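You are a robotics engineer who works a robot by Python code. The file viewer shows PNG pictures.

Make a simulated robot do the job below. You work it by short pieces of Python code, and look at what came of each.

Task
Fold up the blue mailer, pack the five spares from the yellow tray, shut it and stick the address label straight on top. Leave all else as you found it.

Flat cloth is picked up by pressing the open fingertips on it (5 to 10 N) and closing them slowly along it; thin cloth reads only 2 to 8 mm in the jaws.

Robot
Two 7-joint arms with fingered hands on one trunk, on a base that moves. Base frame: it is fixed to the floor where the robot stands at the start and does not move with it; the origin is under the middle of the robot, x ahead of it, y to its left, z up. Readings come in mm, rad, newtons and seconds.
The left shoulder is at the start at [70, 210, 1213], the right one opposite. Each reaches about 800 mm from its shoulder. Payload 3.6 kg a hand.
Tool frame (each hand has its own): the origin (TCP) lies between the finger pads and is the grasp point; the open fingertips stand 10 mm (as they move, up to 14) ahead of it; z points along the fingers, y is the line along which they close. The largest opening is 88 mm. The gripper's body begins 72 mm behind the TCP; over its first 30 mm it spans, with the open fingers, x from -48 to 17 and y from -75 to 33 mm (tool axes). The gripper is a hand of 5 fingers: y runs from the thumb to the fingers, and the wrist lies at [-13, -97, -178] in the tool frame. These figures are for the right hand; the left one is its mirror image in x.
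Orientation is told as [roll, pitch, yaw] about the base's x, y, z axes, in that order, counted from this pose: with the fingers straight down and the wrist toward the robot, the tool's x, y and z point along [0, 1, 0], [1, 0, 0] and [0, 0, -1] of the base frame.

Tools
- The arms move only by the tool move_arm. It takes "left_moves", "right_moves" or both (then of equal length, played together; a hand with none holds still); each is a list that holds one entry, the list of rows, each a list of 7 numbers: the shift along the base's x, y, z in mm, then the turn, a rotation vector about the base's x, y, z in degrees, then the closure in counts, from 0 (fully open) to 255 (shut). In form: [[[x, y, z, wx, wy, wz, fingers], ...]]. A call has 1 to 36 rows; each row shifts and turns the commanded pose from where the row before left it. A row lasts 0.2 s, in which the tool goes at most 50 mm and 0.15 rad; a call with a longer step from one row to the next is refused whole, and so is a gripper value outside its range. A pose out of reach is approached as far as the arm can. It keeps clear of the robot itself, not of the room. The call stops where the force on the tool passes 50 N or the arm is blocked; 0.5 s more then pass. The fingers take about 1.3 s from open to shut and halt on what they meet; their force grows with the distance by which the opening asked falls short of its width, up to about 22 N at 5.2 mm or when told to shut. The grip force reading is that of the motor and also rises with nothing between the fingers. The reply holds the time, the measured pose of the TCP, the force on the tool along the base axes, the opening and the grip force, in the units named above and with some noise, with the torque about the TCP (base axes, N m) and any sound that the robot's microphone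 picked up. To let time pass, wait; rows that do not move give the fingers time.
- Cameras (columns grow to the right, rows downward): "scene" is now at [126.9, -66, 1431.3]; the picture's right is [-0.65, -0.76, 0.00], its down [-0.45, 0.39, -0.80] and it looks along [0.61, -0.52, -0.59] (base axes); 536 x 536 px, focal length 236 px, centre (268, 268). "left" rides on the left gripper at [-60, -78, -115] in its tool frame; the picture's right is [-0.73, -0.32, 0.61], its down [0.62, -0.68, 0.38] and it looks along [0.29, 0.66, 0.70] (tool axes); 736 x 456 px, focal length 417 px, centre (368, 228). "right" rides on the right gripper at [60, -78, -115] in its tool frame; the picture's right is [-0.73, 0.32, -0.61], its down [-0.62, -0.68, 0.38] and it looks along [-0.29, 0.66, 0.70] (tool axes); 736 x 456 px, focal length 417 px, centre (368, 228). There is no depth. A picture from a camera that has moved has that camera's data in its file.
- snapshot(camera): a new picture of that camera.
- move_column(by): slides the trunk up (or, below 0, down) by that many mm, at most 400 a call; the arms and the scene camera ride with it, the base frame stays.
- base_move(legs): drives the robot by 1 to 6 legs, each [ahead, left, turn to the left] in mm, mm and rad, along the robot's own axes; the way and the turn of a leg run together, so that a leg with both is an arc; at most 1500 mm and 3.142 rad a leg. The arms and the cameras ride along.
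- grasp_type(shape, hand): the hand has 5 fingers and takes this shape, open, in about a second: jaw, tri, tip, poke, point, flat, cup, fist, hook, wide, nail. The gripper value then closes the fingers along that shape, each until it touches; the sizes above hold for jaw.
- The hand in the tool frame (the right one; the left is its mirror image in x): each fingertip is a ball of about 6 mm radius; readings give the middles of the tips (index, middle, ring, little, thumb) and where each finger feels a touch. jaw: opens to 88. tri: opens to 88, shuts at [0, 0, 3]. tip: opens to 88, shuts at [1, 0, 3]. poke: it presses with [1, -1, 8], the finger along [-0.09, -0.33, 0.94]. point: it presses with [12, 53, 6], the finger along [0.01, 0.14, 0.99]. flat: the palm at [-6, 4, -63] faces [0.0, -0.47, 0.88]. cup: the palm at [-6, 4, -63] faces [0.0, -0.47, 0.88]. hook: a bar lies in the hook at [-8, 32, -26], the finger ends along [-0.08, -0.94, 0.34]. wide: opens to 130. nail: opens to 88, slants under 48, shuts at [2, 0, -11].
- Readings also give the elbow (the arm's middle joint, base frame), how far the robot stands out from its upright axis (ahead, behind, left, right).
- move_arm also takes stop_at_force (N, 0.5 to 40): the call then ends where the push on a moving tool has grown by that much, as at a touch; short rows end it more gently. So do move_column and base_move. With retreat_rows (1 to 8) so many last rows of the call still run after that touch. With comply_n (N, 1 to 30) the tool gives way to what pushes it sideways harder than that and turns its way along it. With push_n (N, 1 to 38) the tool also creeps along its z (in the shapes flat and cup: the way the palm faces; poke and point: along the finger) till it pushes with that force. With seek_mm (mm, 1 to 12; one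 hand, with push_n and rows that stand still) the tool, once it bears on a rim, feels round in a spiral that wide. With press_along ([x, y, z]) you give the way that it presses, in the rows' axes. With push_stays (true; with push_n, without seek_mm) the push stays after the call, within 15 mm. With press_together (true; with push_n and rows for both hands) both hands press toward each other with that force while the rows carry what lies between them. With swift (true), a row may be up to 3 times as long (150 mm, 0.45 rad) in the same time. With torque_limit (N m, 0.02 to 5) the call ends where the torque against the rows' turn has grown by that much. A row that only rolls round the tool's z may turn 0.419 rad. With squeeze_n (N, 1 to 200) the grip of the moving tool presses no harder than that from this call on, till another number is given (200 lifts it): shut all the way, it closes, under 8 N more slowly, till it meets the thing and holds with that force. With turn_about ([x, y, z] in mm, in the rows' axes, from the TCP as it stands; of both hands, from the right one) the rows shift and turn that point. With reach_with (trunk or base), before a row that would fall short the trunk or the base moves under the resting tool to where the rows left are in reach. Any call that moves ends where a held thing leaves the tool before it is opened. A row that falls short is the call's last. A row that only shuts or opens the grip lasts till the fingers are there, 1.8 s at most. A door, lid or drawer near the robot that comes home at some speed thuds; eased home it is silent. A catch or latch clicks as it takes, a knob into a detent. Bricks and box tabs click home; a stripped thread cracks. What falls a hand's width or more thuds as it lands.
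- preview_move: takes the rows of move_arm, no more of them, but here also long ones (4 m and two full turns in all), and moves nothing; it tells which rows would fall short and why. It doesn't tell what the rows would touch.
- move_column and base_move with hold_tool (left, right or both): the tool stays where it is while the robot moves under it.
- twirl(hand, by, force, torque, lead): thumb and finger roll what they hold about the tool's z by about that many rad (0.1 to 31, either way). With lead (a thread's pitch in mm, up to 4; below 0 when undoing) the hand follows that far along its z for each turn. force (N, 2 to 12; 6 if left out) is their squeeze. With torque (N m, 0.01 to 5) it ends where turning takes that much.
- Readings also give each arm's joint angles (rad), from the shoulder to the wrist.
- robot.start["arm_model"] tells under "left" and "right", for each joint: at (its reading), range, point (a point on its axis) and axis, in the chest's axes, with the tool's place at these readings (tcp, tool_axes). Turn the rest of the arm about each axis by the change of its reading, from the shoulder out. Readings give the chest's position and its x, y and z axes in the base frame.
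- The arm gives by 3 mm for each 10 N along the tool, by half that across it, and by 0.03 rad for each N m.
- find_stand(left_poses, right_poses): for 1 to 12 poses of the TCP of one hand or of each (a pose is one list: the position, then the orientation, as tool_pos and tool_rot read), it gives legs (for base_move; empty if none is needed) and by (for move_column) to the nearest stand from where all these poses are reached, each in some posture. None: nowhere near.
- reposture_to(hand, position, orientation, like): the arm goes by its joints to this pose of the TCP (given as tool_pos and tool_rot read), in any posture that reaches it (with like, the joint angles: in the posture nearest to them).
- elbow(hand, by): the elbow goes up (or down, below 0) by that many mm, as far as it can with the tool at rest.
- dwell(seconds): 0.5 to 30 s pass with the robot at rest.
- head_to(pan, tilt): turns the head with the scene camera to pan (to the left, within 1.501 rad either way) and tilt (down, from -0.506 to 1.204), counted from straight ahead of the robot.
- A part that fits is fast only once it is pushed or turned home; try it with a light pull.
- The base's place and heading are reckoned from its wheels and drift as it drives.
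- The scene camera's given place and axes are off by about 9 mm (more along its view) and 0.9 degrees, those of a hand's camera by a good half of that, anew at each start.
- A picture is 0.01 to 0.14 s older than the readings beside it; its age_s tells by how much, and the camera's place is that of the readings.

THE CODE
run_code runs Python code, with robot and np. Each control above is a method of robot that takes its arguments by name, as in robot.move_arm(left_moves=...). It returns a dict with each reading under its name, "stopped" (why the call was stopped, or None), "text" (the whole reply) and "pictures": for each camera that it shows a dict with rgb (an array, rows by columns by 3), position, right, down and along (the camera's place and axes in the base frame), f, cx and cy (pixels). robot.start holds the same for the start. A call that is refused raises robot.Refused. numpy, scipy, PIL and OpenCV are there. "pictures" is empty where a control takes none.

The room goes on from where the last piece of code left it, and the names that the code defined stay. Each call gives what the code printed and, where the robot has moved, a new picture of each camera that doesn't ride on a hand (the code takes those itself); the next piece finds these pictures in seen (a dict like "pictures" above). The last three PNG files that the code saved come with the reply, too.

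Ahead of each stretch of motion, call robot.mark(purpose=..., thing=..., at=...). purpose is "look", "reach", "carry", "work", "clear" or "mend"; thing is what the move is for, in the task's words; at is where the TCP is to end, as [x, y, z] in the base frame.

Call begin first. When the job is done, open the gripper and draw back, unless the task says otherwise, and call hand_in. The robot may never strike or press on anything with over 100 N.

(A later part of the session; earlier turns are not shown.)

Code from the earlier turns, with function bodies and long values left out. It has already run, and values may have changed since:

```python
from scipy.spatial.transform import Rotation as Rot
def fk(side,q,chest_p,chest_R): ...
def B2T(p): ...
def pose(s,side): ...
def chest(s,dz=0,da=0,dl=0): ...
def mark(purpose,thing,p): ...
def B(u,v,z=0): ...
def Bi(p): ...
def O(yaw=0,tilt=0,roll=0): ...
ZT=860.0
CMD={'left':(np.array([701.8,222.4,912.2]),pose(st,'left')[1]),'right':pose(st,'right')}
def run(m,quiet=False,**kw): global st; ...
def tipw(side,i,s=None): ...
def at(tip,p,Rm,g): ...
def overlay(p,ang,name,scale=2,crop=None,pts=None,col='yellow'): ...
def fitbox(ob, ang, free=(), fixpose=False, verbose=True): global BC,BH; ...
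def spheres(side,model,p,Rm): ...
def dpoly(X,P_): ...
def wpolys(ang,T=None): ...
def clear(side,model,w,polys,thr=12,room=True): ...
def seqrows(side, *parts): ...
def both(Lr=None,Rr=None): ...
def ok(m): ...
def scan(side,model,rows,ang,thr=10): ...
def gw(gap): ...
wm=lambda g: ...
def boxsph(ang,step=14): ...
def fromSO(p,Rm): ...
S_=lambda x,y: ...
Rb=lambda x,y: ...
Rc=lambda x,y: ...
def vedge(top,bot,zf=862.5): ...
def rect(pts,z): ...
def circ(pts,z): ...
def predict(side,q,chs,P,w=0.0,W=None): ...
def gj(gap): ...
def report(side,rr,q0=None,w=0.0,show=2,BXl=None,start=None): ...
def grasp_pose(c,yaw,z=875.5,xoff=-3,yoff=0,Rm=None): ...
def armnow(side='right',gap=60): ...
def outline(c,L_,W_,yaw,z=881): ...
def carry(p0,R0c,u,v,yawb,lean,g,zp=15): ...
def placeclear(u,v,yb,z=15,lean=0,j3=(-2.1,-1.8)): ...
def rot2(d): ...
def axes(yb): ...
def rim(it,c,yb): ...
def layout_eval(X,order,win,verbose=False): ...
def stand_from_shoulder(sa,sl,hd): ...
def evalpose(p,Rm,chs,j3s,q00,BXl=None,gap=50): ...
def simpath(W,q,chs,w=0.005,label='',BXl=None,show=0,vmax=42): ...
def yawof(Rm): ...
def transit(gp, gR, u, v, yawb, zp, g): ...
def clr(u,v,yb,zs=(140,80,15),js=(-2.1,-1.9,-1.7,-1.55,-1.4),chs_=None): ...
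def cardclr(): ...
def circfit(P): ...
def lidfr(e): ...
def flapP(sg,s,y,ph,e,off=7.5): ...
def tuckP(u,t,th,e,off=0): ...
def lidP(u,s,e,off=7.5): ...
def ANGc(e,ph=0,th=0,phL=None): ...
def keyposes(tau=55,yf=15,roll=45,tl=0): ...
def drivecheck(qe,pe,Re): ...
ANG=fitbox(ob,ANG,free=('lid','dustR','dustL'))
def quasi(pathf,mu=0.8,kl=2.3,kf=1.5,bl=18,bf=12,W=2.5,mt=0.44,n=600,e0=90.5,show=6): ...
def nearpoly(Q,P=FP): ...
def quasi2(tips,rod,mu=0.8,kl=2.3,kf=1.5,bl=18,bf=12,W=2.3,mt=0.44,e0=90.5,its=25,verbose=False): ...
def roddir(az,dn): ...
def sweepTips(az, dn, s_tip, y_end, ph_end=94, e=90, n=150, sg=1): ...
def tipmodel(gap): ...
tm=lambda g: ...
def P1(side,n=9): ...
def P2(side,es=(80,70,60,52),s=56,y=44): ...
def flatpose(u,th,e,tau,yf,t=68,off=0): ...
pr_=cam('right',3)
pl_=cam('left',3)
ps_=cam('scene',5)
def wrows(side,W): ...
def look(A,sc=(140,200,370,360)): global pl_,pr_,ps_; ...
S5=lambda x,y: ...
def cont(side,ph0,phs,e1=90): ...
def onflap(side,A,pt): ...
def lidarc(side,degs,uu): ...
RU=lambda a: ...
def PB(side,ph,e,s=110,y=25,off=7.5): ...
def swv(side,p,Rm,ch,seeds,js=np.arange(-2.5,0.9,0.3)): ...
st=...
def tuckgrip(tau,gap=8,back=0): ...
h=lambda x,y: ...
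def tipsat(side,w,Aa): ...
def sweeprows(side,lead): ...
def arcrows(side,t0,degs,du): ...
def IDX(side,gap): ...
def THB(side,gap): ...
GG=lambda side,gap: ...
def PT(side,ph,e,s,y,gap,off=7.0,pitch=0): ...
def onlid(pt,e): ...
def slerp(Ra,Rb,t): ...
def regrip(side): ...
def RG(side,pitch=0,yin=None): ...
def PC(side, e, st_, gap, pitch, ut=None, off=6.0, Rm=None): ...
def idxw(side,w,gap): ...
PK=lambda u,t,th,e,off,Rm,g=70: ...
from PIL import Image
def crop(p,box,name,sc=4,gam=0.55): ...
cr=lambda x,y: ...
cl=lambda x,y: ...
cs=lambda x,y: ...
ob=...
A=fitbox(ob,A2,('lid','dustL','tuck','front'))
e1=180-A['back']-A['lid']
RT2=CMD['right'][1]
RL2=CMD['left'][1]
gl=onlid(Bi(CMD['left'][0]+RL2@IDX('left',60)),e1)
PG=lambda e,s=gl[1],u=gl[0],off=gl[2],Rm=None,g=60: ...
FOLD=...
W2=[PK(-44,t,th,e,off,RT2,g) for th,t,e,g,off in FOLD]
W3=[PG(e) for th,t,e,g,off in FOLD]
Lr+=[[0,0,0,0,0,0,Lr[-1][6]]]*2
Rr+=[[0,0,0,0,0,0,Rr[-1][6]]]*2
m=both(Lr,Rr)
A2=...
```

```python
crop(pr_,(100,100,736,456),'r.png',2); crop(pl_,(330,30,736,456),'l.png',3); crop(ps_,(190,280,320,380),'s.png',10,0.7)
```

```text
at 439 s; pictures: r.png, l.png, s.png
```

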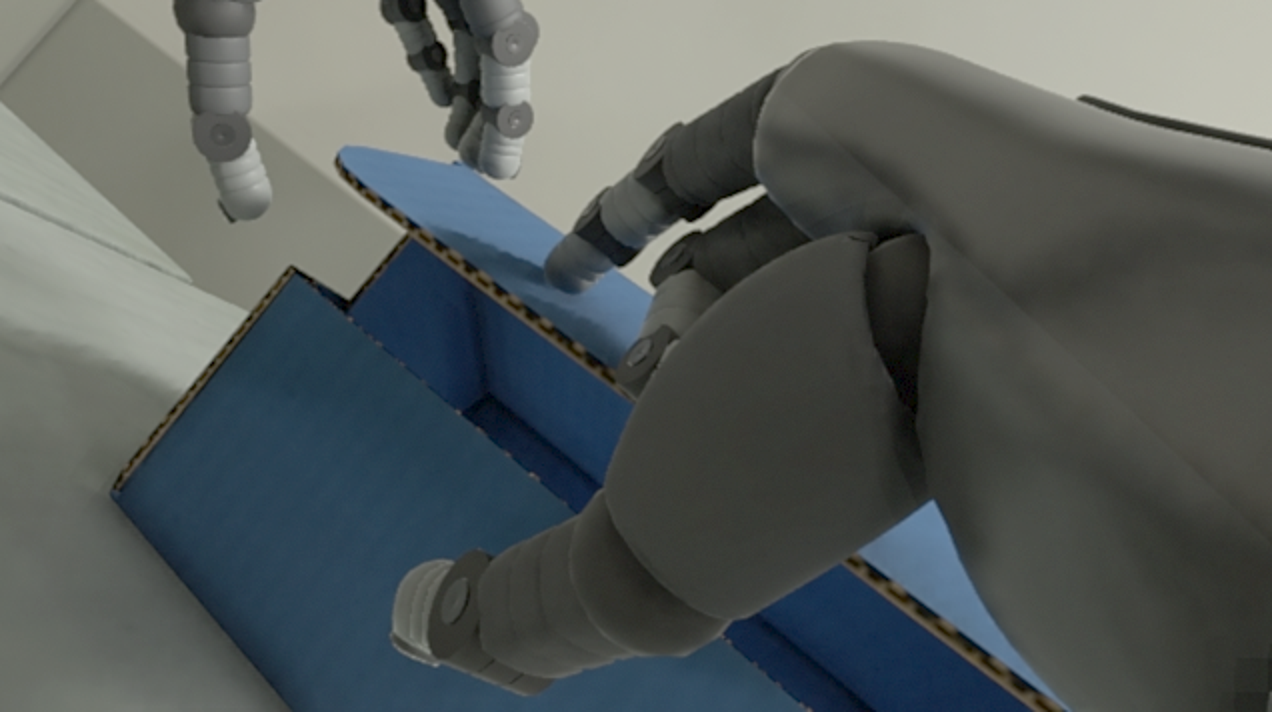

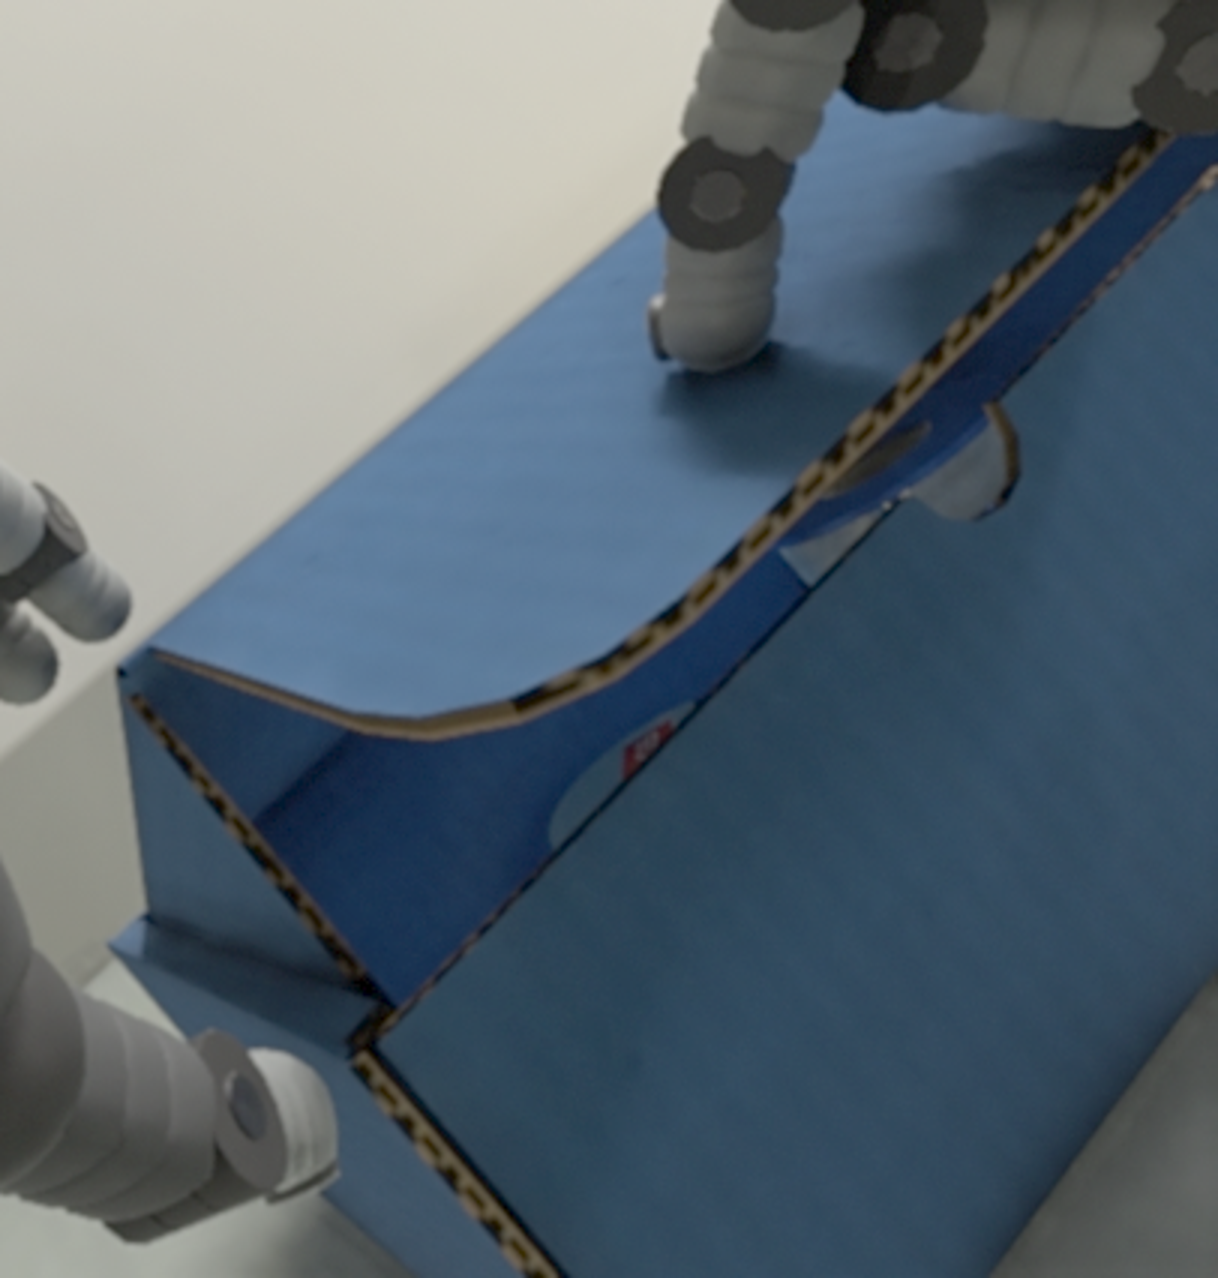

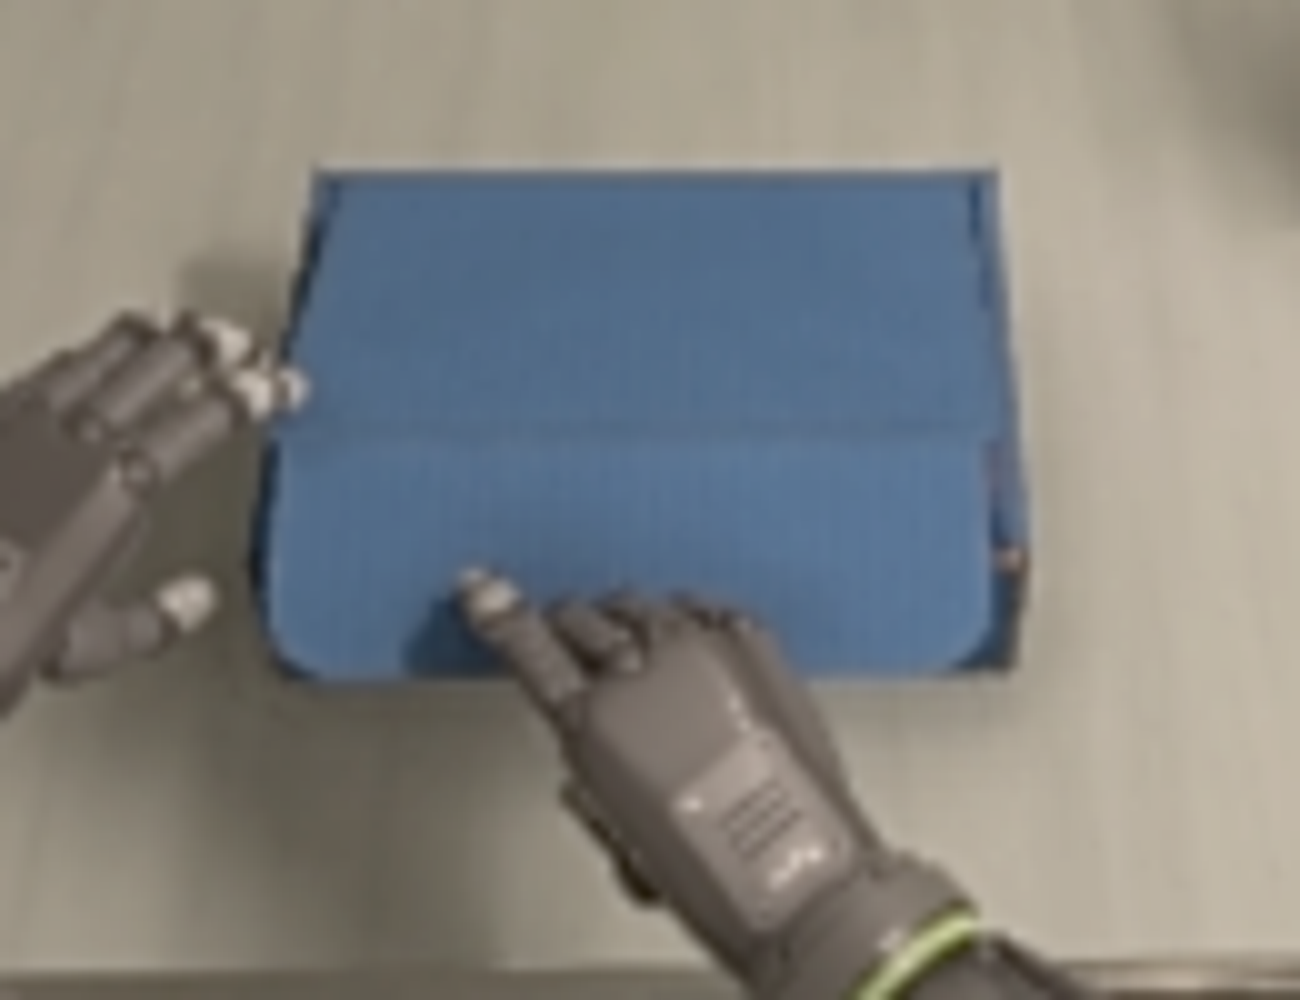

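```python
cr=lambda x,y:(100+x/2,100+y/2); cl=lambda x,y:(330+x/3,30+y/3)
ob=[(pr_,('front',8),cr(293,270)),(pr_,('front',0),cr(116,492)),(pr_,('lid',3),cr(456,164)),(pr_,('tuck',5),cr(346,175)),
    (pl_,('lid',3),cl(122,672)),(pl_,('front',8),cl(365,1050)),(pl_,('front',5),cl(985,518)),(pl_,('tuck',5),cl(520,708)),(pl_,('tuck',6),cl(420,730)),(pl_,('tuck',7),cl(350,720)),(pl_,('lid',0),cl(148,920)),
    (ps_,('front',1),cs(1012,672)),(ps_,('front',2),cs(1018,560)),(ps_,('lid',2),cs(1000,432)),(ps_,('lid',3),cs(270,440)),(ps_,('back',2),cs(995,172)),(ps_,('back',3),cs(316,176))]
BC=np.array([735.,155,ZT]); BH=0.
A2=ANGc(22,89,45); A2['front']=90
A=fitbox(ob,A2,('lid','tuck'))
e1=180-A['back']-A['lid']; print('e',e1,'guard',np.round(onlid(Bi(tipw('left',0)),e1),1),'R idx',np.round(Bi(tipw('right',0)),1),'tuck edge',tuckP(0,68,A['tuck'],e1),'crease',tuckP(0,0,0,e1),'ring touch',np.round(Bi(pose(st,'right')[0]+pose(st,'right')[1]@np.array([-25.2,-2.2,-27.3])),1))
overlay(pr_,A,'r.png',2); overlay(pl_,A,'l.png',2); overlay(ps_,A,'s.png',8,(180,270,330,390))
```

```text
BC [733.1 162.2 860. ] BH -0.8 {'front': 90, 'back': 90.2, 'earBR': 90, 'earFR': 90, 'outR': 90, 'inR': 180, 'lid': 69.4, 'earBL': 90, 'earFL': 90, 'outL': 90, 'inL': 180, 'dustR': 89, 'dustL': 89, 'tuck': 42.8} res [  3.8  -2.6   0.7  -2.4  -0.5  -5.3   3.9   0.2  -6.4   0.2  -2.9  -4.8  -0.6  -3.6  38.4 -22.6  19.6  -0.1  -2.5   4.5  -1.9  -5.4  -3.2   1.5  -1.1   1.1
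  -0.5   1.3  -1.3  -1.3  -2.    0.9   2.1  -0.8]
e 20.39999999999999 guard [-101.9  141.3   14.3] R idx [ -41.4 -107.3  117.8] tuck edge [   0.  -125.6  101.7] crease [  0.  -62.7 127.6] ring touch [   8.8 -125.9  104.9]
at 439 s; pictures: r.png, l.png, s.png
```

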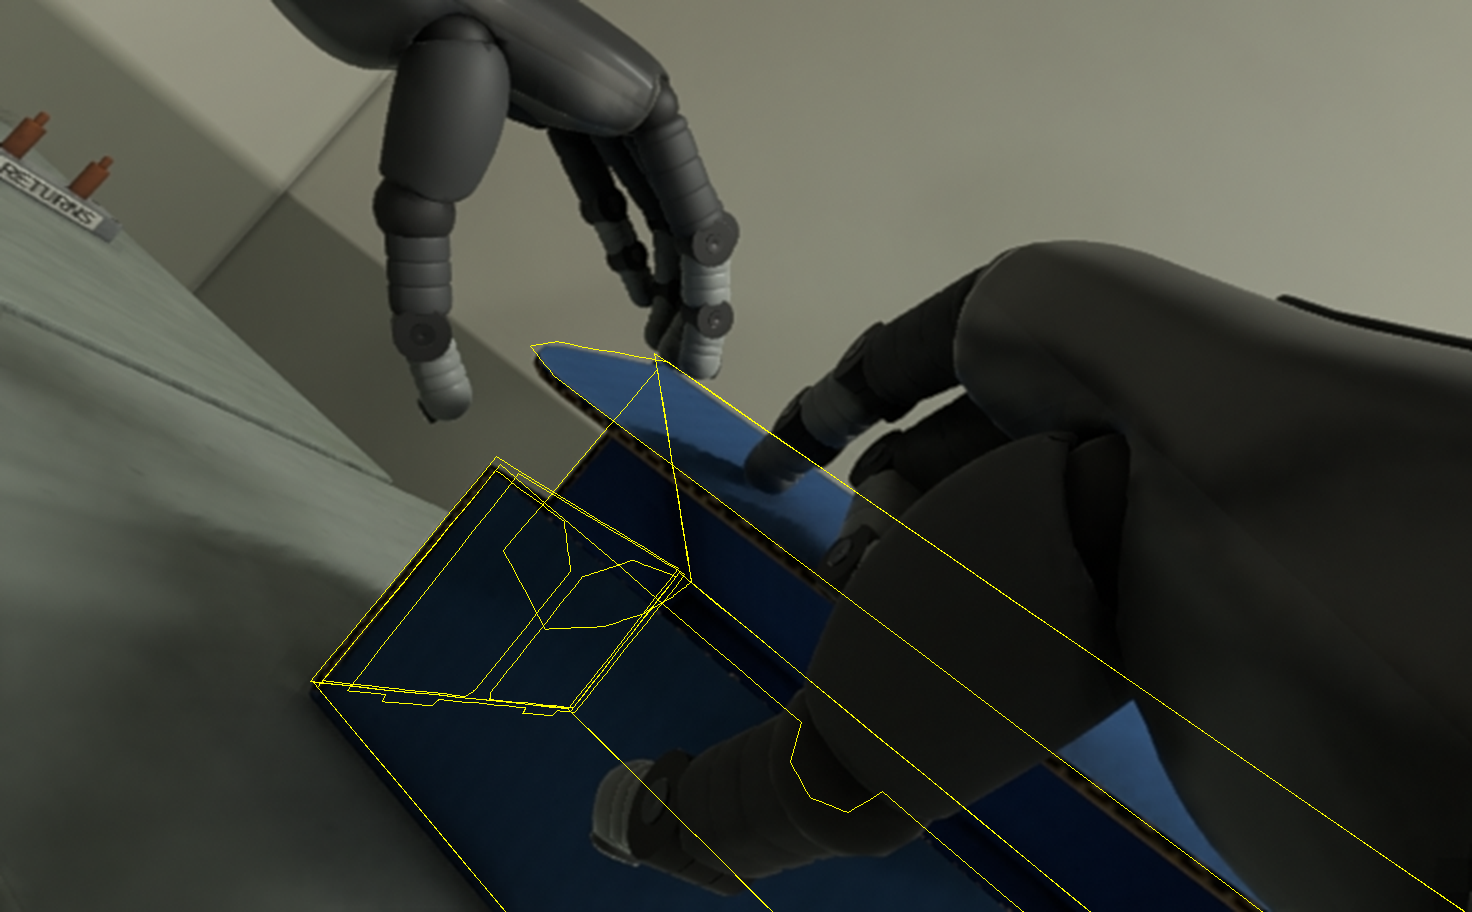

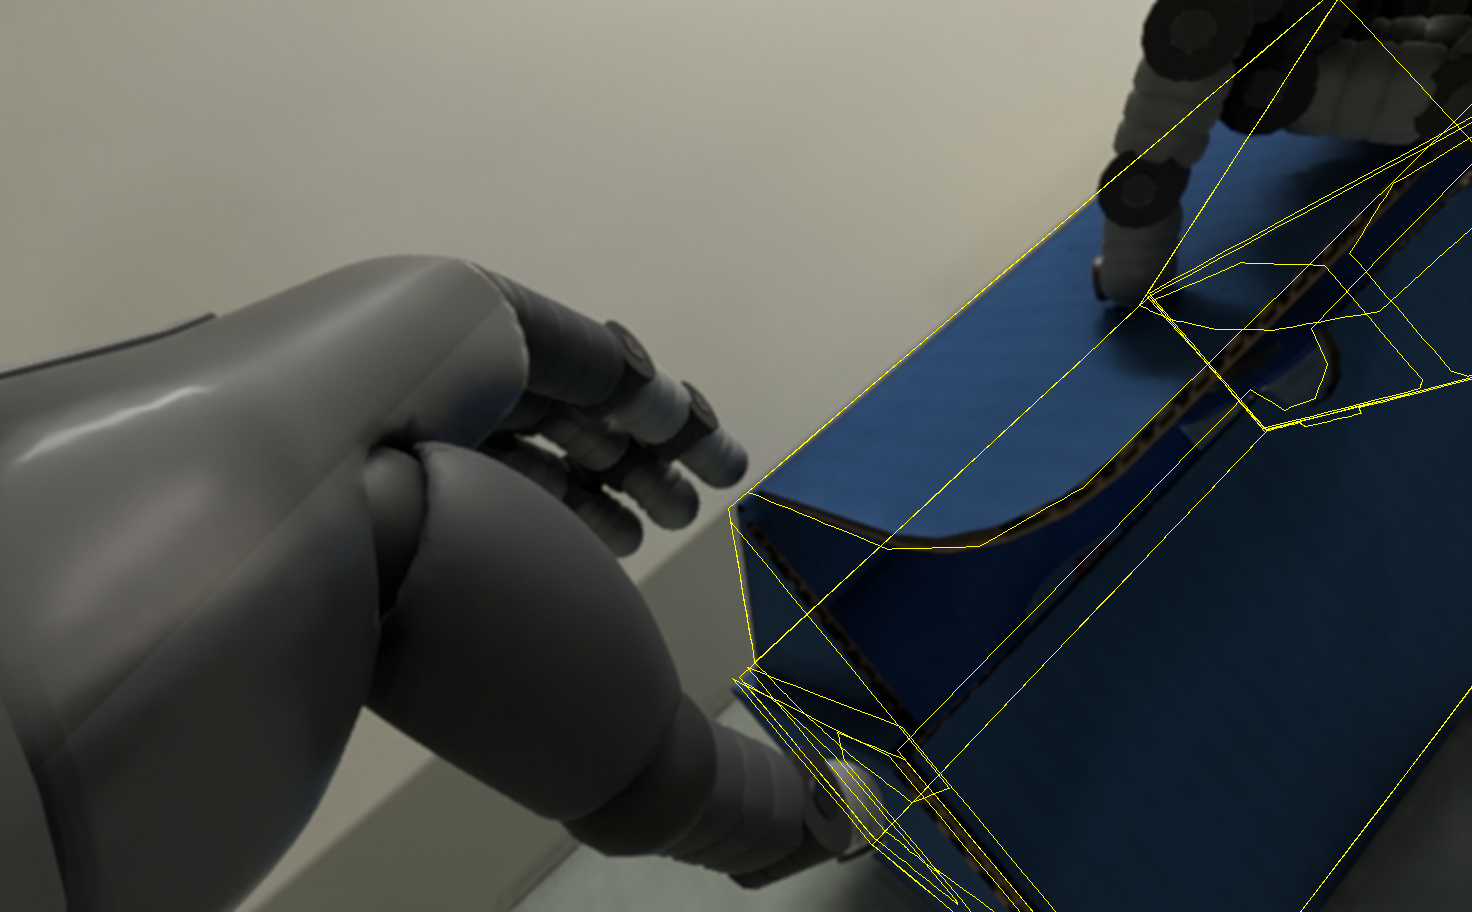

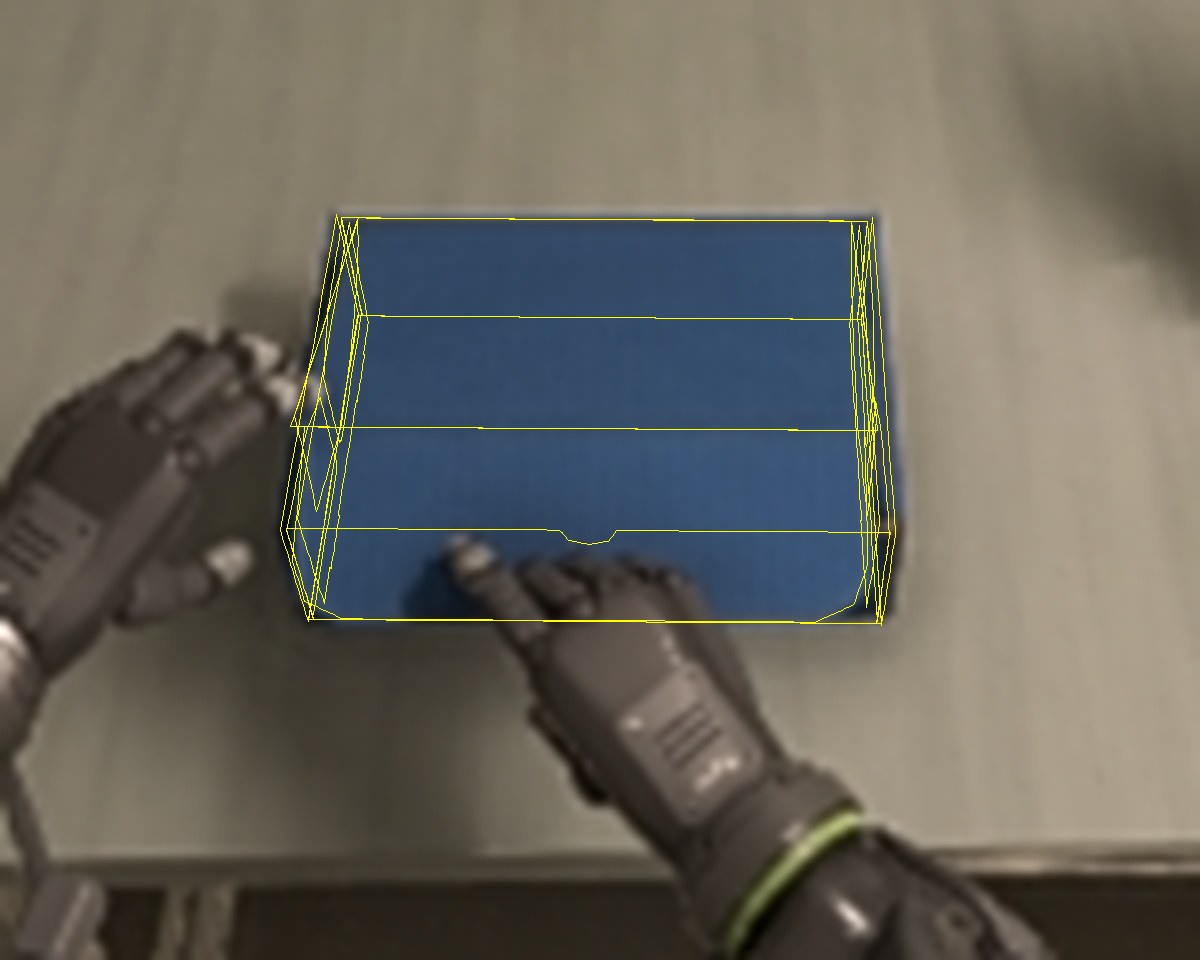

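```python
ANG.update(A)
RY=O(-35,50); GY=49
TH=lambda u,v,z,g=GY,Rm=None: at(THB('left',g),B(u,v,z),RY if Rm is None else Rm,gw(g))
print('thumb now',np.round(Bi(tipw('left',4)),1),'idx',np.round(Bi(tipw('left',0)),1))
CMD['left']=(pose(st,'left')[0],CMD['left'][1])
Lr=seqrows('left',([TH(-136,-45,94,54),TH(-122,-14,94),TH(-117,-10,89)],dict(vmax=22)))
scan('left',wm,Lr,A,8); ok(both(Lr)); report('left',Lr,show=2)
for g,e in((49,38),(38,31),(27,23)):
    w=TH(-115.5,-10,81,g); print(g,np.round(onlid(Bi(idxw('left',w,g)),e),1),clear('left',wm(w[2]),w,wpolys(ANGc(e,89,100)),8)[:9])
```

```text
thumb now [-132.1  -91.9   84.9] idx [-101.9  -51.5  138.7]
l 3 [-113.    0.  120.] [(7, 'th', 'dustL')]
l 4 [-107.    5.  115.] [(1, 'th', 'dustL'), (7, 'th', 'outL'), (8, 'th', 'inL')]
5 rows: left hand would fall short: row 5 (row 5: joint 7 at its end (1 is at the shoulder); short by 11.0 mm and 0.0 rad; another posture of the arm reaches the last pose; with reach_with the robot looks for a place from which the rows are in reach)
left fingertips at the last pose, as now bent (base frame): [[794.0, -70.0, 998.0], [806.0, -63.0, 998.0], [817.0, -54.0, 1001.0], [824.0, -40.0, 1010.0], [774.0, -26.0, 943.0]]
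1 [695. 287. 981.] [ 0.6  0.8 -1.4  1.4 -2.  -0.6  3. ] e0 m0.02 elb [ 353.  541. 1207.] card 452(13) lid-arm 87 hand 16(0) wall 458
3 [735. 275. 980.] [ 0.8  0.7 -1.6  1.2 -1.9 -0.7  3. ] e2 m0.00 elb [ 401.  515. 1221.] card 434(13) lid-arm 68 hand 6(12) wall 420
4 [739. 269. 975.] [ 0.8  0.7 -1.7  1.2 -1.8 -0.7  3. ] e2 m0.00 elb [ 411.  505. 1223.] card 427(13) lid-arm 60 hand 5(12) wall 415
min card, box-arm, box-hand, wall [428.  60.   6. 415.]
49 [-88.3  76.2   7.1] [(-1, 'th', 'dustL'), (0, 'th', 'inL'), (0, 'th', 'outL'), (1, 'tip1', 'lid'), (4, 'mcp1', 'lid'), (5, 'mcp1', 'dustL'), (6, 'dip1', 'lid'), (6, 'tip2', 'lid'), (8, 'thIP', 'outL')]
38 [-92.3  75.3   6.1] [(0, 'th', 'dustL'), (0, 'th', 'inL'), (0, 'th', 'outL'), (0, 'tip1', 'lid'), (4, 'tip2', 'lid'), (5, 'tip2', 'dustL'), (7, 'thIP', 'outL'), (8, 'dip1', 'lid')]
27 [-96.4  75.8   6.5] [(0, 'th', 'dustL'), (0, 'th', 'inL'), (0, 'th', 'outL'), (0, 'tip1', 'lid'), (3, 'tip2', 'dustL'), (3, 'tip2', 'lid'), (7, 'thIP', 'outL'), (8, 'tip1', 'dustL')]
at 439 s; pictures: scene
```

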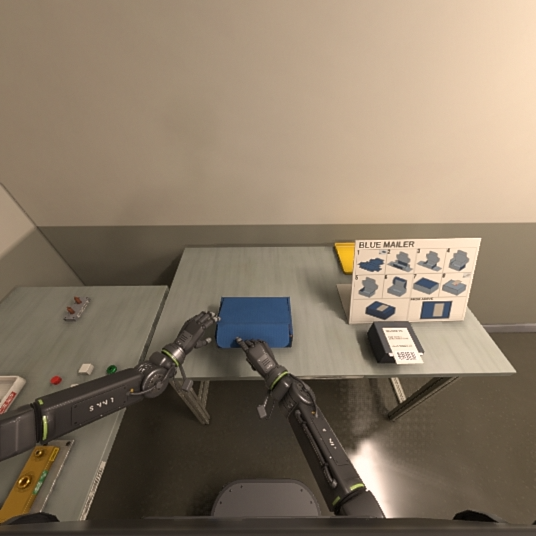

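```python
def nullpath(side,q,chs,n=40,step=0.08,dirn=-1):
    q=np.array(q,float); p0,Rm0,pts,ax=fk(side,q,*chs); out=[]; prev=None
    for i in range(n):
        t,Rm,pts,ax=fk(side,q,*chs); J=np.vstack([np.cross(ax,t-pts).T/200,ax.T]); v=np.linalg.svd(J)[2][-1]
        if prev is None:
            dz=fk(side,q+1e-3*v,*chs)[2][3][2]-pts[3][2]; v=v*np.sign(dz)*dirn
        elif v@prev<0: v=-v
        prev=v; q=q+step*v
        for it in range(4):
            t,Rm,pts,ax=fk(side,q,*chs); J=np.vstack([np.cross(ax,t-pts).T/200,ax.T]); e=np.r_[(p0-t)/200,Rot.from_matrix(Rm0@Rm.T).as_rotvec()]; q=q+np.linalg.pinv(J)@e
        out.append((q.copy(),pts[3]))
    return out
NP=nullpath('left',st['left_joint angles'],chest(st),n=48)
for q,el in NP[::4]: print(np.round(q,2),np.round(el))
pts=fk('left',np.array(st['left_joint angles']),*chest(st))[2]; print(np.round(pts),np.linalg.norm(pts[3]-pts[1]),np.linalg.norm(pts[5]-pts[3]))
RY=O(-41,47)
for g,e in((52,38),(41,31),(29,23)):
    w=TH(-115.5,-10,81,g); print(g,np.round(onlid(Bi(idxw('left',w,g)),e),1),clear('left',wm(w[2]),w,wpolys(ANGc(e,89,70)),10)[:9])
```

```text
[ 0.4  0.8 -1.2  1.5 -1.9 -0.5  2.8] [ 320.  550. 1197.]
[ 0.3  0.8 -1.   1.5 -2.1 -0.4  2.9] [ 301.  543. 1182.]
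[ 0.2  0.8 -0.9  1.5 -2.3 -0.4  3. ] [ 285.  533. 1168.]
[ 0.1  0.7 -0.8  1.5 -2.5 -0.3  3.1] [ 272.  523. 1158.]
[ 0.1  0.7 -0.7  1.5 -2.7 -0.3  3.3] [ 263.  514. 1149.]
[ 0.   0.6 -0.6  1.5 -3.  -0.3  3.5] [ 255.  505. 1141.]
[ 0.   0.6 -0.5  1.5 -3.2 -0.3  3.7] [ 248.  495. 1135.]
[-0.   0.5 -0.4  1.5 -3.5 -0.3  3.9] [ 242.  485. 1128.]
[-0.1  0.5 -0.4  1.5 -3.7 -0.3  4.1] [ 235.  472. 1122.]
[-0.1  0.4 -0.3  1.5 -3.9 -0.3  4.3] [ 229.  456. 1114.]
[-0.1  0.3 -0.2  1.5 -4.2 -0.4  4.4] [ 223.  435. 1106.]
[-0.1  0.2 -0.1  1.5 -4.4 -0.5  4.5] [ 218.  405. 1098.]
[[ 221.  271. 1399.]
 [ 221.  339. 1399.]
 [ 247.  408. 1345.]
 [ 325.  551. 1201.]
 [ 387.  519. 1133.]
 [ 501.  401. 1022.]
 [ 547.  372. 1017.]] 308.2532406451021 292.69879988715894
52 [-82.3  75.9   7.3] [(-1, 'th', 'dustL'), (0, 'th', 'inL'), (0, 'th', 'outL'), (1, 'tip1', 'lid'), (6, 'mcp1', 'dustL'), (6, 'mcp1', 'lid'), (7, 'dip1', 'lid'), (7, 'tip2', 'lid'), (10, 'thIP', 'dustL')]
41 [-87.2  75.1   6.7] [(0, 'th', 'dustL'), (0, 'th', 'inL'), (0, 'th', 'outL'), (0, 'tip1', 'lid'), (5, 'tip2', 'lid'), (9, 'dip1', 'lid'), (9, 'thIP', 'outL'), (10, 'tip2', 'dustL')]
29 [-92.6  75.7   6.6] [(0, 'th', 'dustL'), (0, 'th', 'inL'), (0, 'th', 'outL'), (0, 'tip1', 'lid'), (4, 'tip2', 'lid'), (5, 'tip2', 'dustL'), (9, 'thIP', 'outL'), (10, 'tip3', 'dustL'), (10, 'tip3', 'lid')]
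at 439 s; pictures: none, as the robot has not moved
```

```python
from scipy.optimize import brentq
res=[]; chs=chest(st); q0=st['left_joint angles']
pols={(e,th):wpolys(ANGc(e,89,th)) for e,th in((38,68),(23,110))}
for vt in (-10,-28):
  for yaw in (-20,-30,-40,-50):
    for tilt in (26,32,38,44):
        for roll in (0,-10,-20):
            Rm=O(yaw,tilt,roll); out=[]
            try:
                for (e,th) in pols:
                    g=brentq(lambda g:onlid(Bi(idxw('left',TH(-115.5,vt,81,g,Rm),g)),e)[2]-6.5,0,110)
                    w=TH(-115.5,vt,81,g,Rm); ol=onlid(Bi(idxw('left',w,g)),e)
                    c=[x for x in clear('left',wm(w[2]),w,pols[(e,th)],25,room=False) if x[1] not in('th','tip1')]
                    out.append((round(g),round(ol[0]),round(ol[1]),c[0] if c else None))
            except ValueError: continue
            if min(out[0][1],out[1][1])<-101: continue
            w=TH(-115.5,vt,81,out[0][0],Rm); p0,Rc=CMD['left']
            P=[(p0+(w[0]-p0)*t,slerp(Rc,Rm,t),0) for t in np.linspace(0.2,1,5)]
            q,pts,er=predict('left',q0,chs,P)[-1]
            if q[6]<2.8: print(vt,yaw,tilt,roll,np.round(q,2),'elbz',round(pts[3][2]),out)
```

```text
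-10 -20 26 0 [ 0.8  0.7 -1.5  1.4 -0.5 -0.4  1.7] elbz 1224 [(52, -91, 46, (1, 'thB', 'dustL')), (36, -96, 52, (2, 'tip2', 'dustL'))]
-10 -20 26 -10 [ 0.8  0.7 -1.5  1.3 -0.8 -0.2  2.1] elbz 1228 [(52, -91, 47, (2, 'tip2', 'lid')), (36, -96, 53, (0, 'tip2', 'dustL'))]
-10 -20 32 0 [ 0.7  0.7 -1.3  1.4 -0.8 -0.4  1.8] elbz 1198 [(49, -93, 53, (3, 'thIP', 'dustL')), (32, -98, 58, (2, 'tip2', 'dustL'))]
-10 -20 32 -10 [ 0.6  0.7 -1.2  1.3 -1.2 -0.1  2.4] elbz 1194 [(49, -93, 54, (2, 'tip2', 'lid')), (32, -98, 59, (1, 'tip2', 'dustL'))]
-10 -20 38 0 [ 0.5  0.6 -1.1  1.4 -1.1 -0.3  2. ] elbz 1174 [(47, -95, 59, (3, 'tip2', 'dustL')), (29, -99, 63, (3, 'tip2', 'dustL'))]
-10 -20 44 0 [ 0.5  0.6 -1.1  1.3 -1.5 -0.4  2.4] elbz 1167 [(45, -96, 66, (1, 'mcp1', 'dustL')), (27, -101, 68, (3, 'tip2', 'dustL'))]
-10 -30 26 0 [ 0.9  0.7 -1.6  1.3 -0.7 -0.2  2. ] elbz 1237 [(56, -80, 49, (4, 'thIP', 'dustL')), (39, -88, 55, (3, 'tip2', 'lid'))]
-10 -30 32 0 [ 0.7  0.7 -1.3  1.3 -1.2 -0.1  2.2] elbz 1200 [(52, -83, 56, (4, 'tip2', 'lid')), (34, -91, 61, (3, 'tip2', 'lid'))]
-10 -30 38 0 [ 0.6  0.7 -1.2  1.3 -1.7 -0.2  2.7] elbz 1193 [(50, -86, 62, (4, 'tip2', 'lid')), (31, -94, 66, (3, 'tip2', 'dustL'))]
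-28 -20 26 0 [ 0.8  0.7 -1.5  1.4 -0.5 -0.4  1.7] elbz 1223 [(65, -87, 55, (2, 'palm', 'lid')), (46, -93, 63, (2, 'tip2', 'lid'))]
-28 -20 26 -10 [ 0.8  0.7 -1.5  1.4 -0.7 -0.2  2.1] elbz 1230 [(65, -87, 56, (2, 'tip2', 'lid')), (45, -93, 64, (0, 'tip2', 'lid'))]
-28 -20 32 0 [ 0.6  0.7 -1.3  1.4 -0.7 -0.4  1.8] elbz 1198 [(61, -89, 63, (2, 'thIP', 'dustL')), (41, -95, 70, (2, 'tip2', 'dustL'))]
-28 -20 32 -10 [ 0.6  0.7 -1.2  1.4 -1.1 -0.2  2.3] elbz 1199 [(61, -89, 64, (2, 'tip2', 'lid')), (40, -95, 71, (1, 'tip2', 'dustL'))]
-28 -20 38 0 [ 0.5  0.7 -1.1  1.4 -1.1 -0.4  2. ] elbz 1176 [(59, -91, 71, (2, 'mcp1', 'lid')), (37, -97, 76, (2, 'tip2', 'dustL'))]
-28 -20 38 -10 [ 0.6  0.7 -1.2  1.3 -1.6 -0.3  2.7] elbz 1189 [(58, -92, 72, (2, 'tip2', 'lid')), (37, -97, 77, (1, 'tip2', 'dustL'))]
-28 -20 44 0 [ 0.4  0.6 -1.1  1.4 -1.4 -0.4  2.3] elbz 1167 [(57, -93, 78, (-2, 'mcp1', 'lid')), (35, -99, 82, (2, 'tip2', 'dustL'))]
-28 -30 26 0 [ 0.9  0.7 -1.6  1.4 -0.7 -0.2  1.9] elbz 1238 [(69, -74, 58, (3, 'thIP', 'dustL')), (49, -83, 66, (3, 'tip2', 'lid'))]
-28 -30 32 0 [ 0.7  0.7 -1.3  1.4 -1.  -0.2  2. ] elbz 1206 [(65, -78, 67, (4, 'thIP', 'dustL')), (43, -87, 73, (3, 'tip2', 'lid'))]
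-28 -30 38 0 [ 0.6  0.7 -1.2  1.4 -1.6 -0.2  2.5] elbz 1188 [(62, -81, 75, (2, 'mcp1', 'lid')), (39, -90, 79, (3, 'tip2', 'lid'))]
-28 -30 44 0 [ 0.6  0.7 -1.3  1.3 -1.8 -0.4  2.8] elbz 1191 [(60, -85, 82, (0, 'mcp1', 'lid')), (36, -93, 85, (3, 'tip2', 'lid'))]
at 439 s; pictures: none, as the robot has not moved
```

```python
RY=O(-26,35); GY=49
Rc=CMD['left'][1]
Lr=seqrows('left',([TH(-135,-48,94,54,slerp(Rc,RY,0.55)),TH(-123,-15,94),TH(-117,-10,87.5)],dict(vmax=22)))
scan('left',wm,Lr,A,6); report('left',Lr,show=2)
if ok(both(Lr)):
    mark('mend','left wall of the blue mailer',TH(-115.5,-10,81)[0])
    run(both(Lr))
    print(np.round(Bi(tipw('left',4)),1),np.round(Bi(tipw('left',0)),1))
    look(A,(140,215,370,375))
```

```text
l 4 [-107.   12.  108.] [(1, 'th', 'dustL'), (6, 'th', 'outL')]
1 [698. 286. 978.] [ 0.5  0.8 -1.2  1.5 -1.7 -0.4  2.6] e0 m0.38 elb [ 339.  541. 1199.] card 450(13) lid-arm 82 hand 13(0) wall 454
3 [741. 275. 974.] [ 0.6  0.7 -1.2  1.4 -1.1 -0.2  2.1] e0 m0.95 elb [ 372.  517. 1199.] card 432(13) lid-arm 59 hand 7(12) wall 411
4 [746. 269. 968.] [ 0.6  0.7 -1.2  1.3 -1.1 -0.2  2.1] e0 m0.93 elb [ 375.  508. 1192.] card 426(13) lid-arm 49 hand 4(12) wall 406
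min card, box-arm, box-hand, wall [426.  49.   5. 407.]
5 rows: every row is in reach
  cmd-meas left [0.8 0.5 0.9]
t 440.7 stopped: None
  left [745.5 268.3 966.6] yaw -26.5 tilt 34.8 roll -0.2 F [-0.4 -0.1 -0.4] gap 49.4 gf 0.1 q [0.6, 0.68, -1.2, 1.36, -1.11, -0.23, 2.08]
  right [608.  189.4 950.2] yaw 40.6 tilt 52.8 roll 0.1 F [-0.2  0.7  2.1] gap 61.2 gf 0.0 q [-0.11, -0.06, -0.37, 1.36, -0.96, 0.43, 0.81]
  > right_touch: [[-1.4, 32.1, 6.7], -, -, -, -]
  > left joints allow a turn about the tool's z of: [0.0, -1.92]
  > stops so far: 1, the hardest at 52 N
[-116.4  -10.4   86.4] [-90.1  34.1 120.9]
at 441 s; pictures: scene, r.png, l.png, s.png
```

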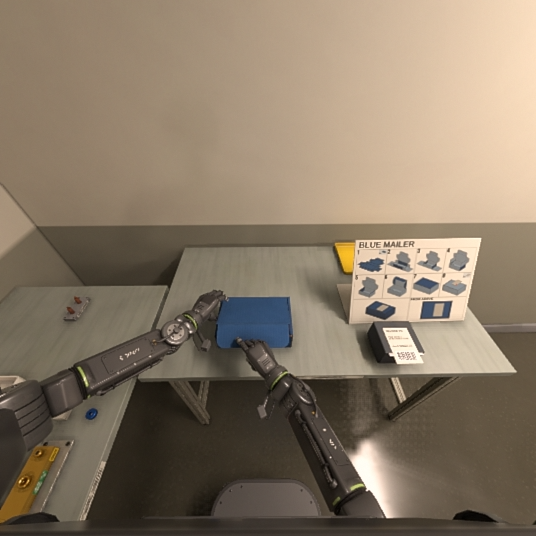

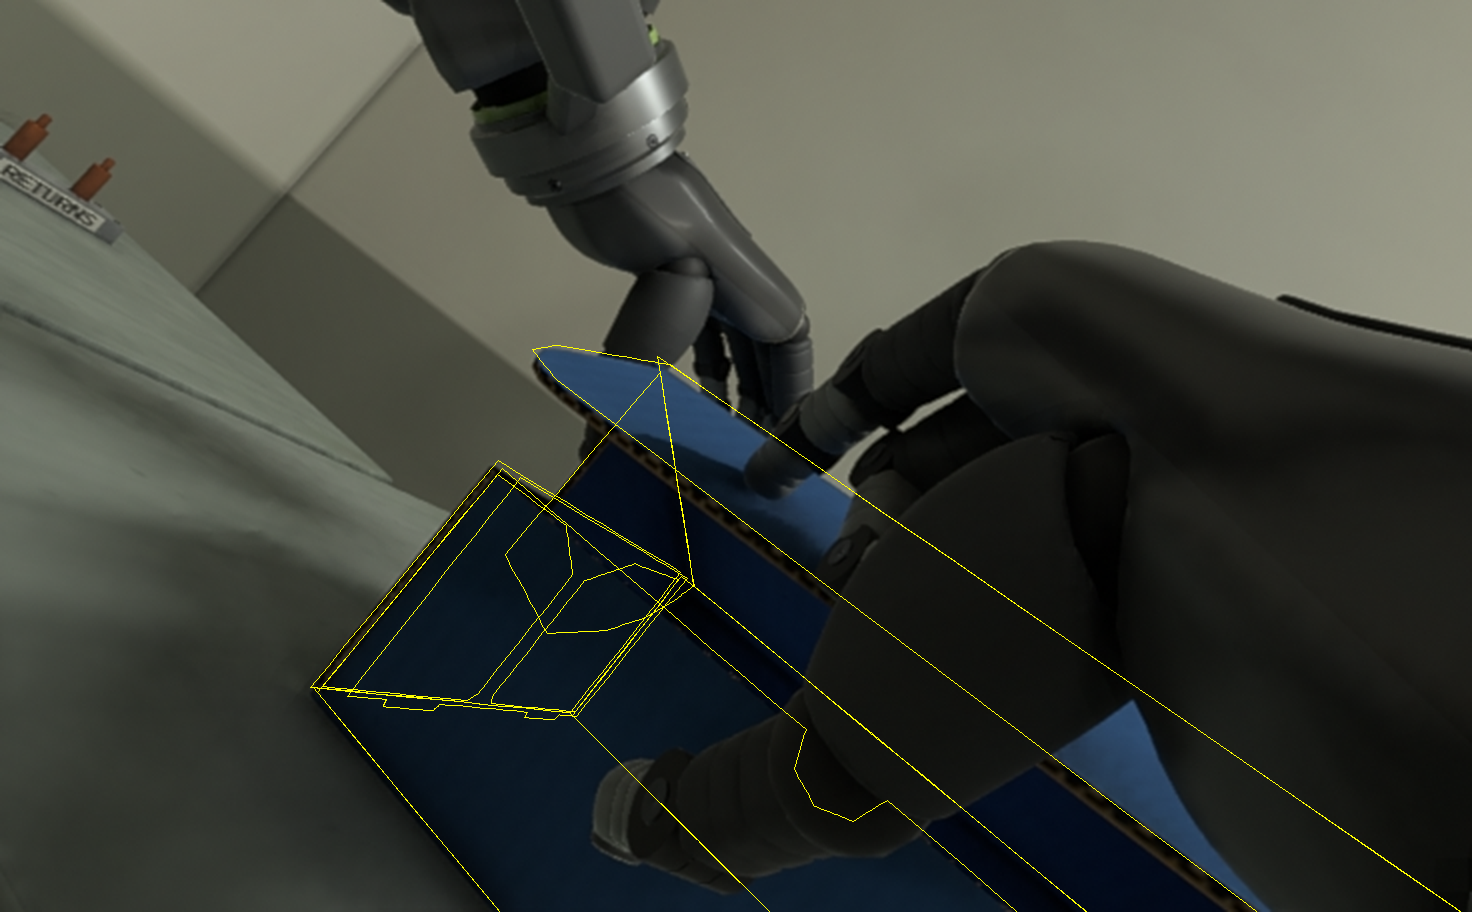

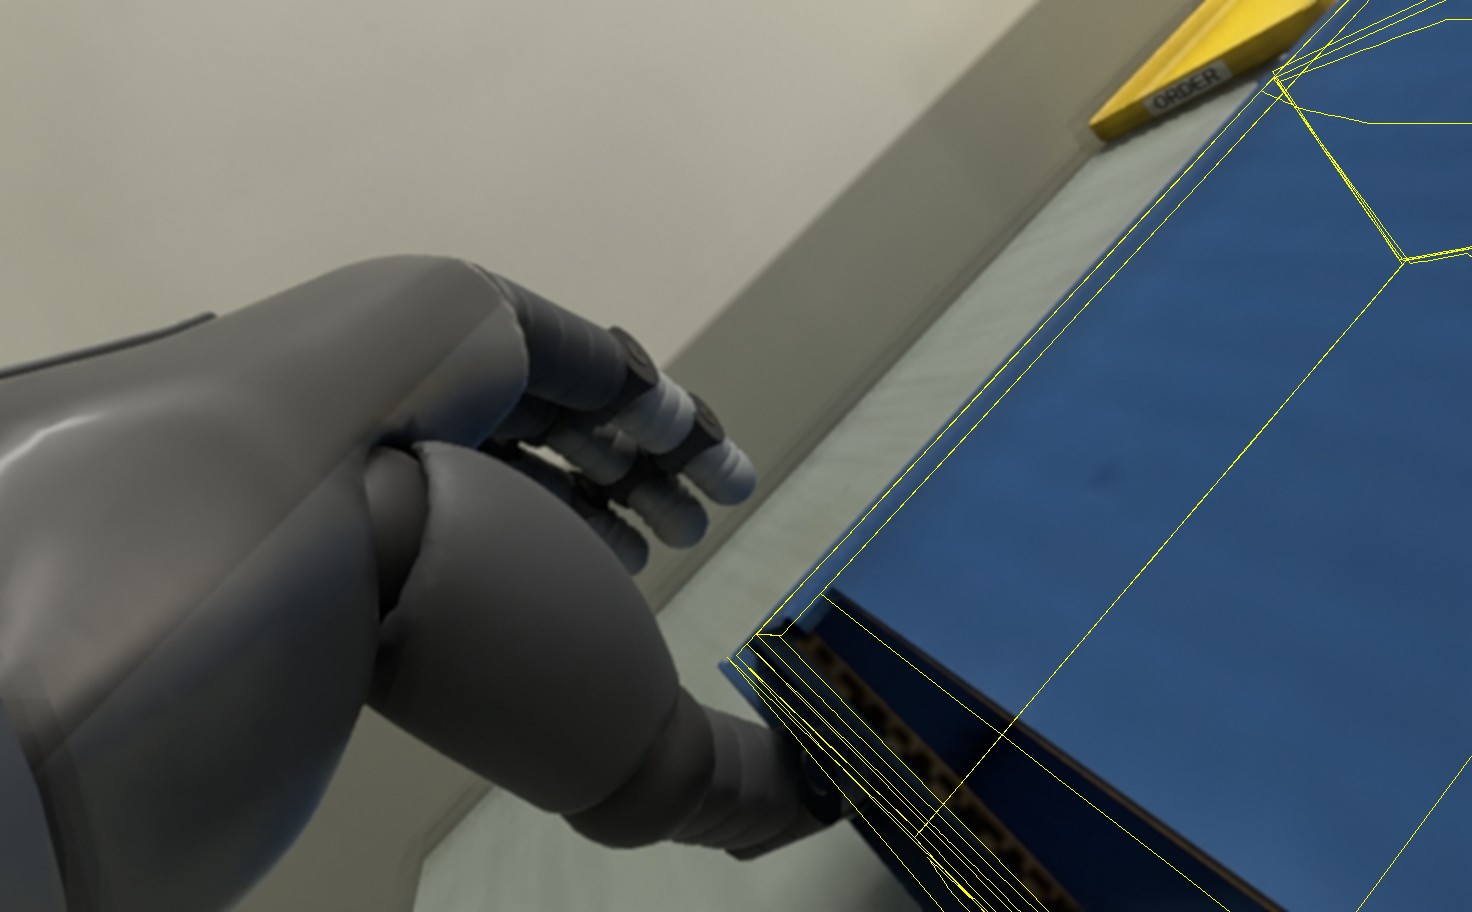

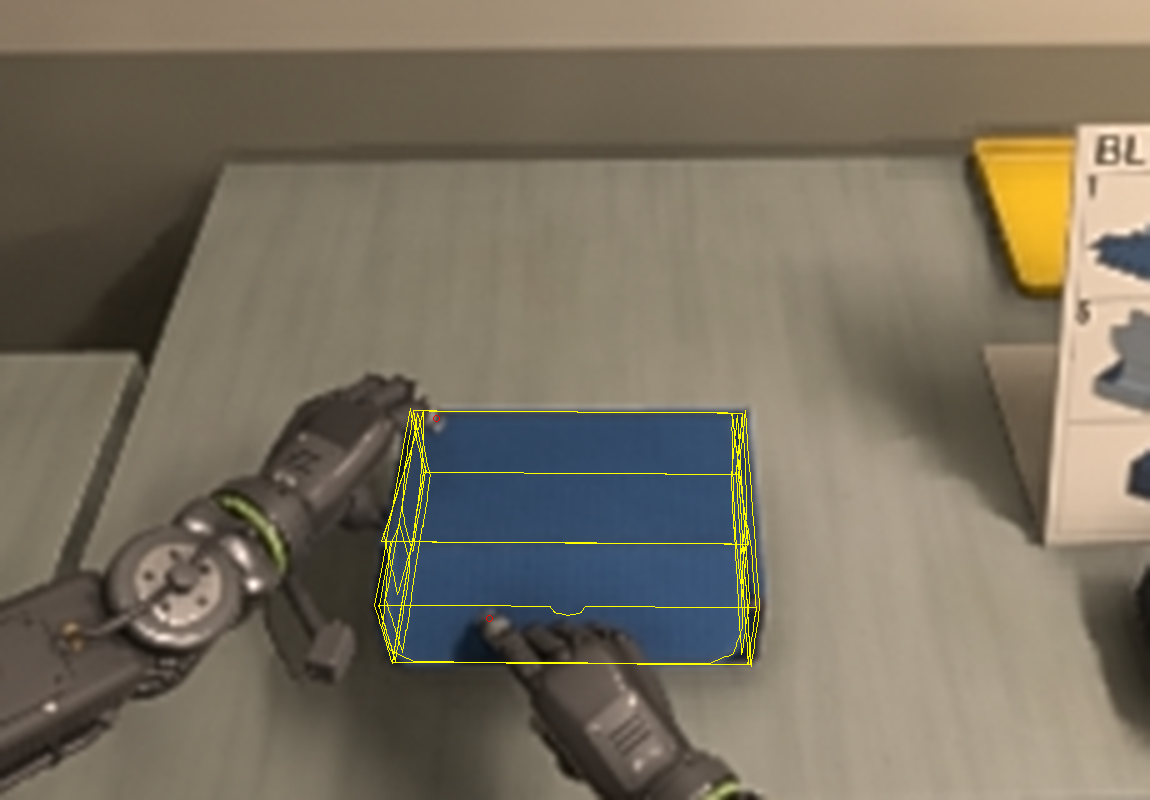

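```python
w=TH(-115.8,-10,80.5)
for e,th in((20.4,43),(24,48),(28,54),(32,61),(35,68),(38,85),(38,110)):
    print(e,th,[x for x in clear('left',wm(w[2]),w,wpolys(ANGc(e,89,th)),22,room=False) if x[1] in('cam','mount','palm','palm2','thB','thMCP','flange','mcp1')][:4], [ (round(float(dpoly(c,wpolys(ANGc(e,89,th))['tuck'])-r)),n) for n,c,r in spheres('left',wm(w[2]),w[0],w[1]) if n in('cam','mount')])
Lr=wrows('left',[TH(-116,-10,83.5)])+[[0,0,0,0,0,0,gw(GY)]]*5
mark('work','left wall of the blue mailer',w[0])
run(both(Lr),push_n=13,press_along=[0,0,-1],push_stays=True)
print(np.round(Bi(tipw('left',4)),1),np.round(Bi(tipw('left',0)),1),st['left_fingertips'])
t=st.get('left_touch'); p,Rm=pose(st,'left'); print([None if x is None else np.round(Bi(p+Rm@np.array(x)),1) for x in t])
look(A,(140,215,370,375))
```

```text
20.4 43 [(10, 'thMCP', 'dustL'), (10, 'thMCP', 'lid')] [(28, 'cam'), (58, 'mount')]
24 48 [(10, 'thMCP', 'dustL'), (12, 'thMCP', 'lid'), (13, 'thB', 'dustL')] [(24, 'cam'), (54, 'mount')]
28 54 [(10, 'thB', 'dustL'), (10, 'thB', 'lid'), (10, 'thMCP', 'dustL')] [(20, 'cam'), (51, 'mount')]
32 61 [(10, 'thB', 'dustL'), (10, 'thMCP', 'dustL')] [(20, 'cam'), (50, 'mount')]
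35 68 [(10, 'thMCP', 'dustL'), (11, 'thB', 'dustL')] [(23, 'cam'), (52, 'mount')]
38 85 [] [(38, 'cam'), (63, 'mount')]
38 110 [] [(62, 'cam'), (80, 'mount')]
  cmd-meas left [ 1.9 -3.   0.9]
t 442.5 stopped: None
  left [744.3 270.7 962.6] yaw -26.6 tilt 34.5 roll -0.3 F [-2.5  0.5 16.6] gap 48.2 gf 0.1 q [0.58, 0.66, -1.17, 1.33, -1.14, -0.21, 2.1]
  right [606.8 189.1 950.5] yaw 40.8 tilt 52.8 roll 0.0 F [-0.9  0.9  1.2] gap 60.7 gf 0.0 q [-0.11, -0.06, -0.37, 1.36, -0.96, 0.43, 0.81]
  > left_mean force: [-2.74, 2.67, 14.41]
  > left_still pressing with: 13
  > left_touch: [-, -, -, -, [-4.1, -31.2, 9.4]]
  > right_mean force: [-0.47, 0.18, 1.55]
  > right_touch: [[-1.4, 34.0, 7.3], -, -, -, -]
  > left joints allow a turn about the tool's z of: [0.0, -2.269]
  > stops so far: 1, the hardest at 52 N
[-117.8   -9.2   83.8] [-92.5  32.9 116.8] [[-4.5, 31.0, 4.1], [9.0, 29.8, 3.8], [22.6, 31.0, 0.5], [36.0, 32.3, -9.3], [-0.1, -28.0, 3.5]]
[None, None, None, None, array([-113.8,  -10.3,   77.2])]
at 443 s; pictures: scene, r.png, l.png, s.png
```

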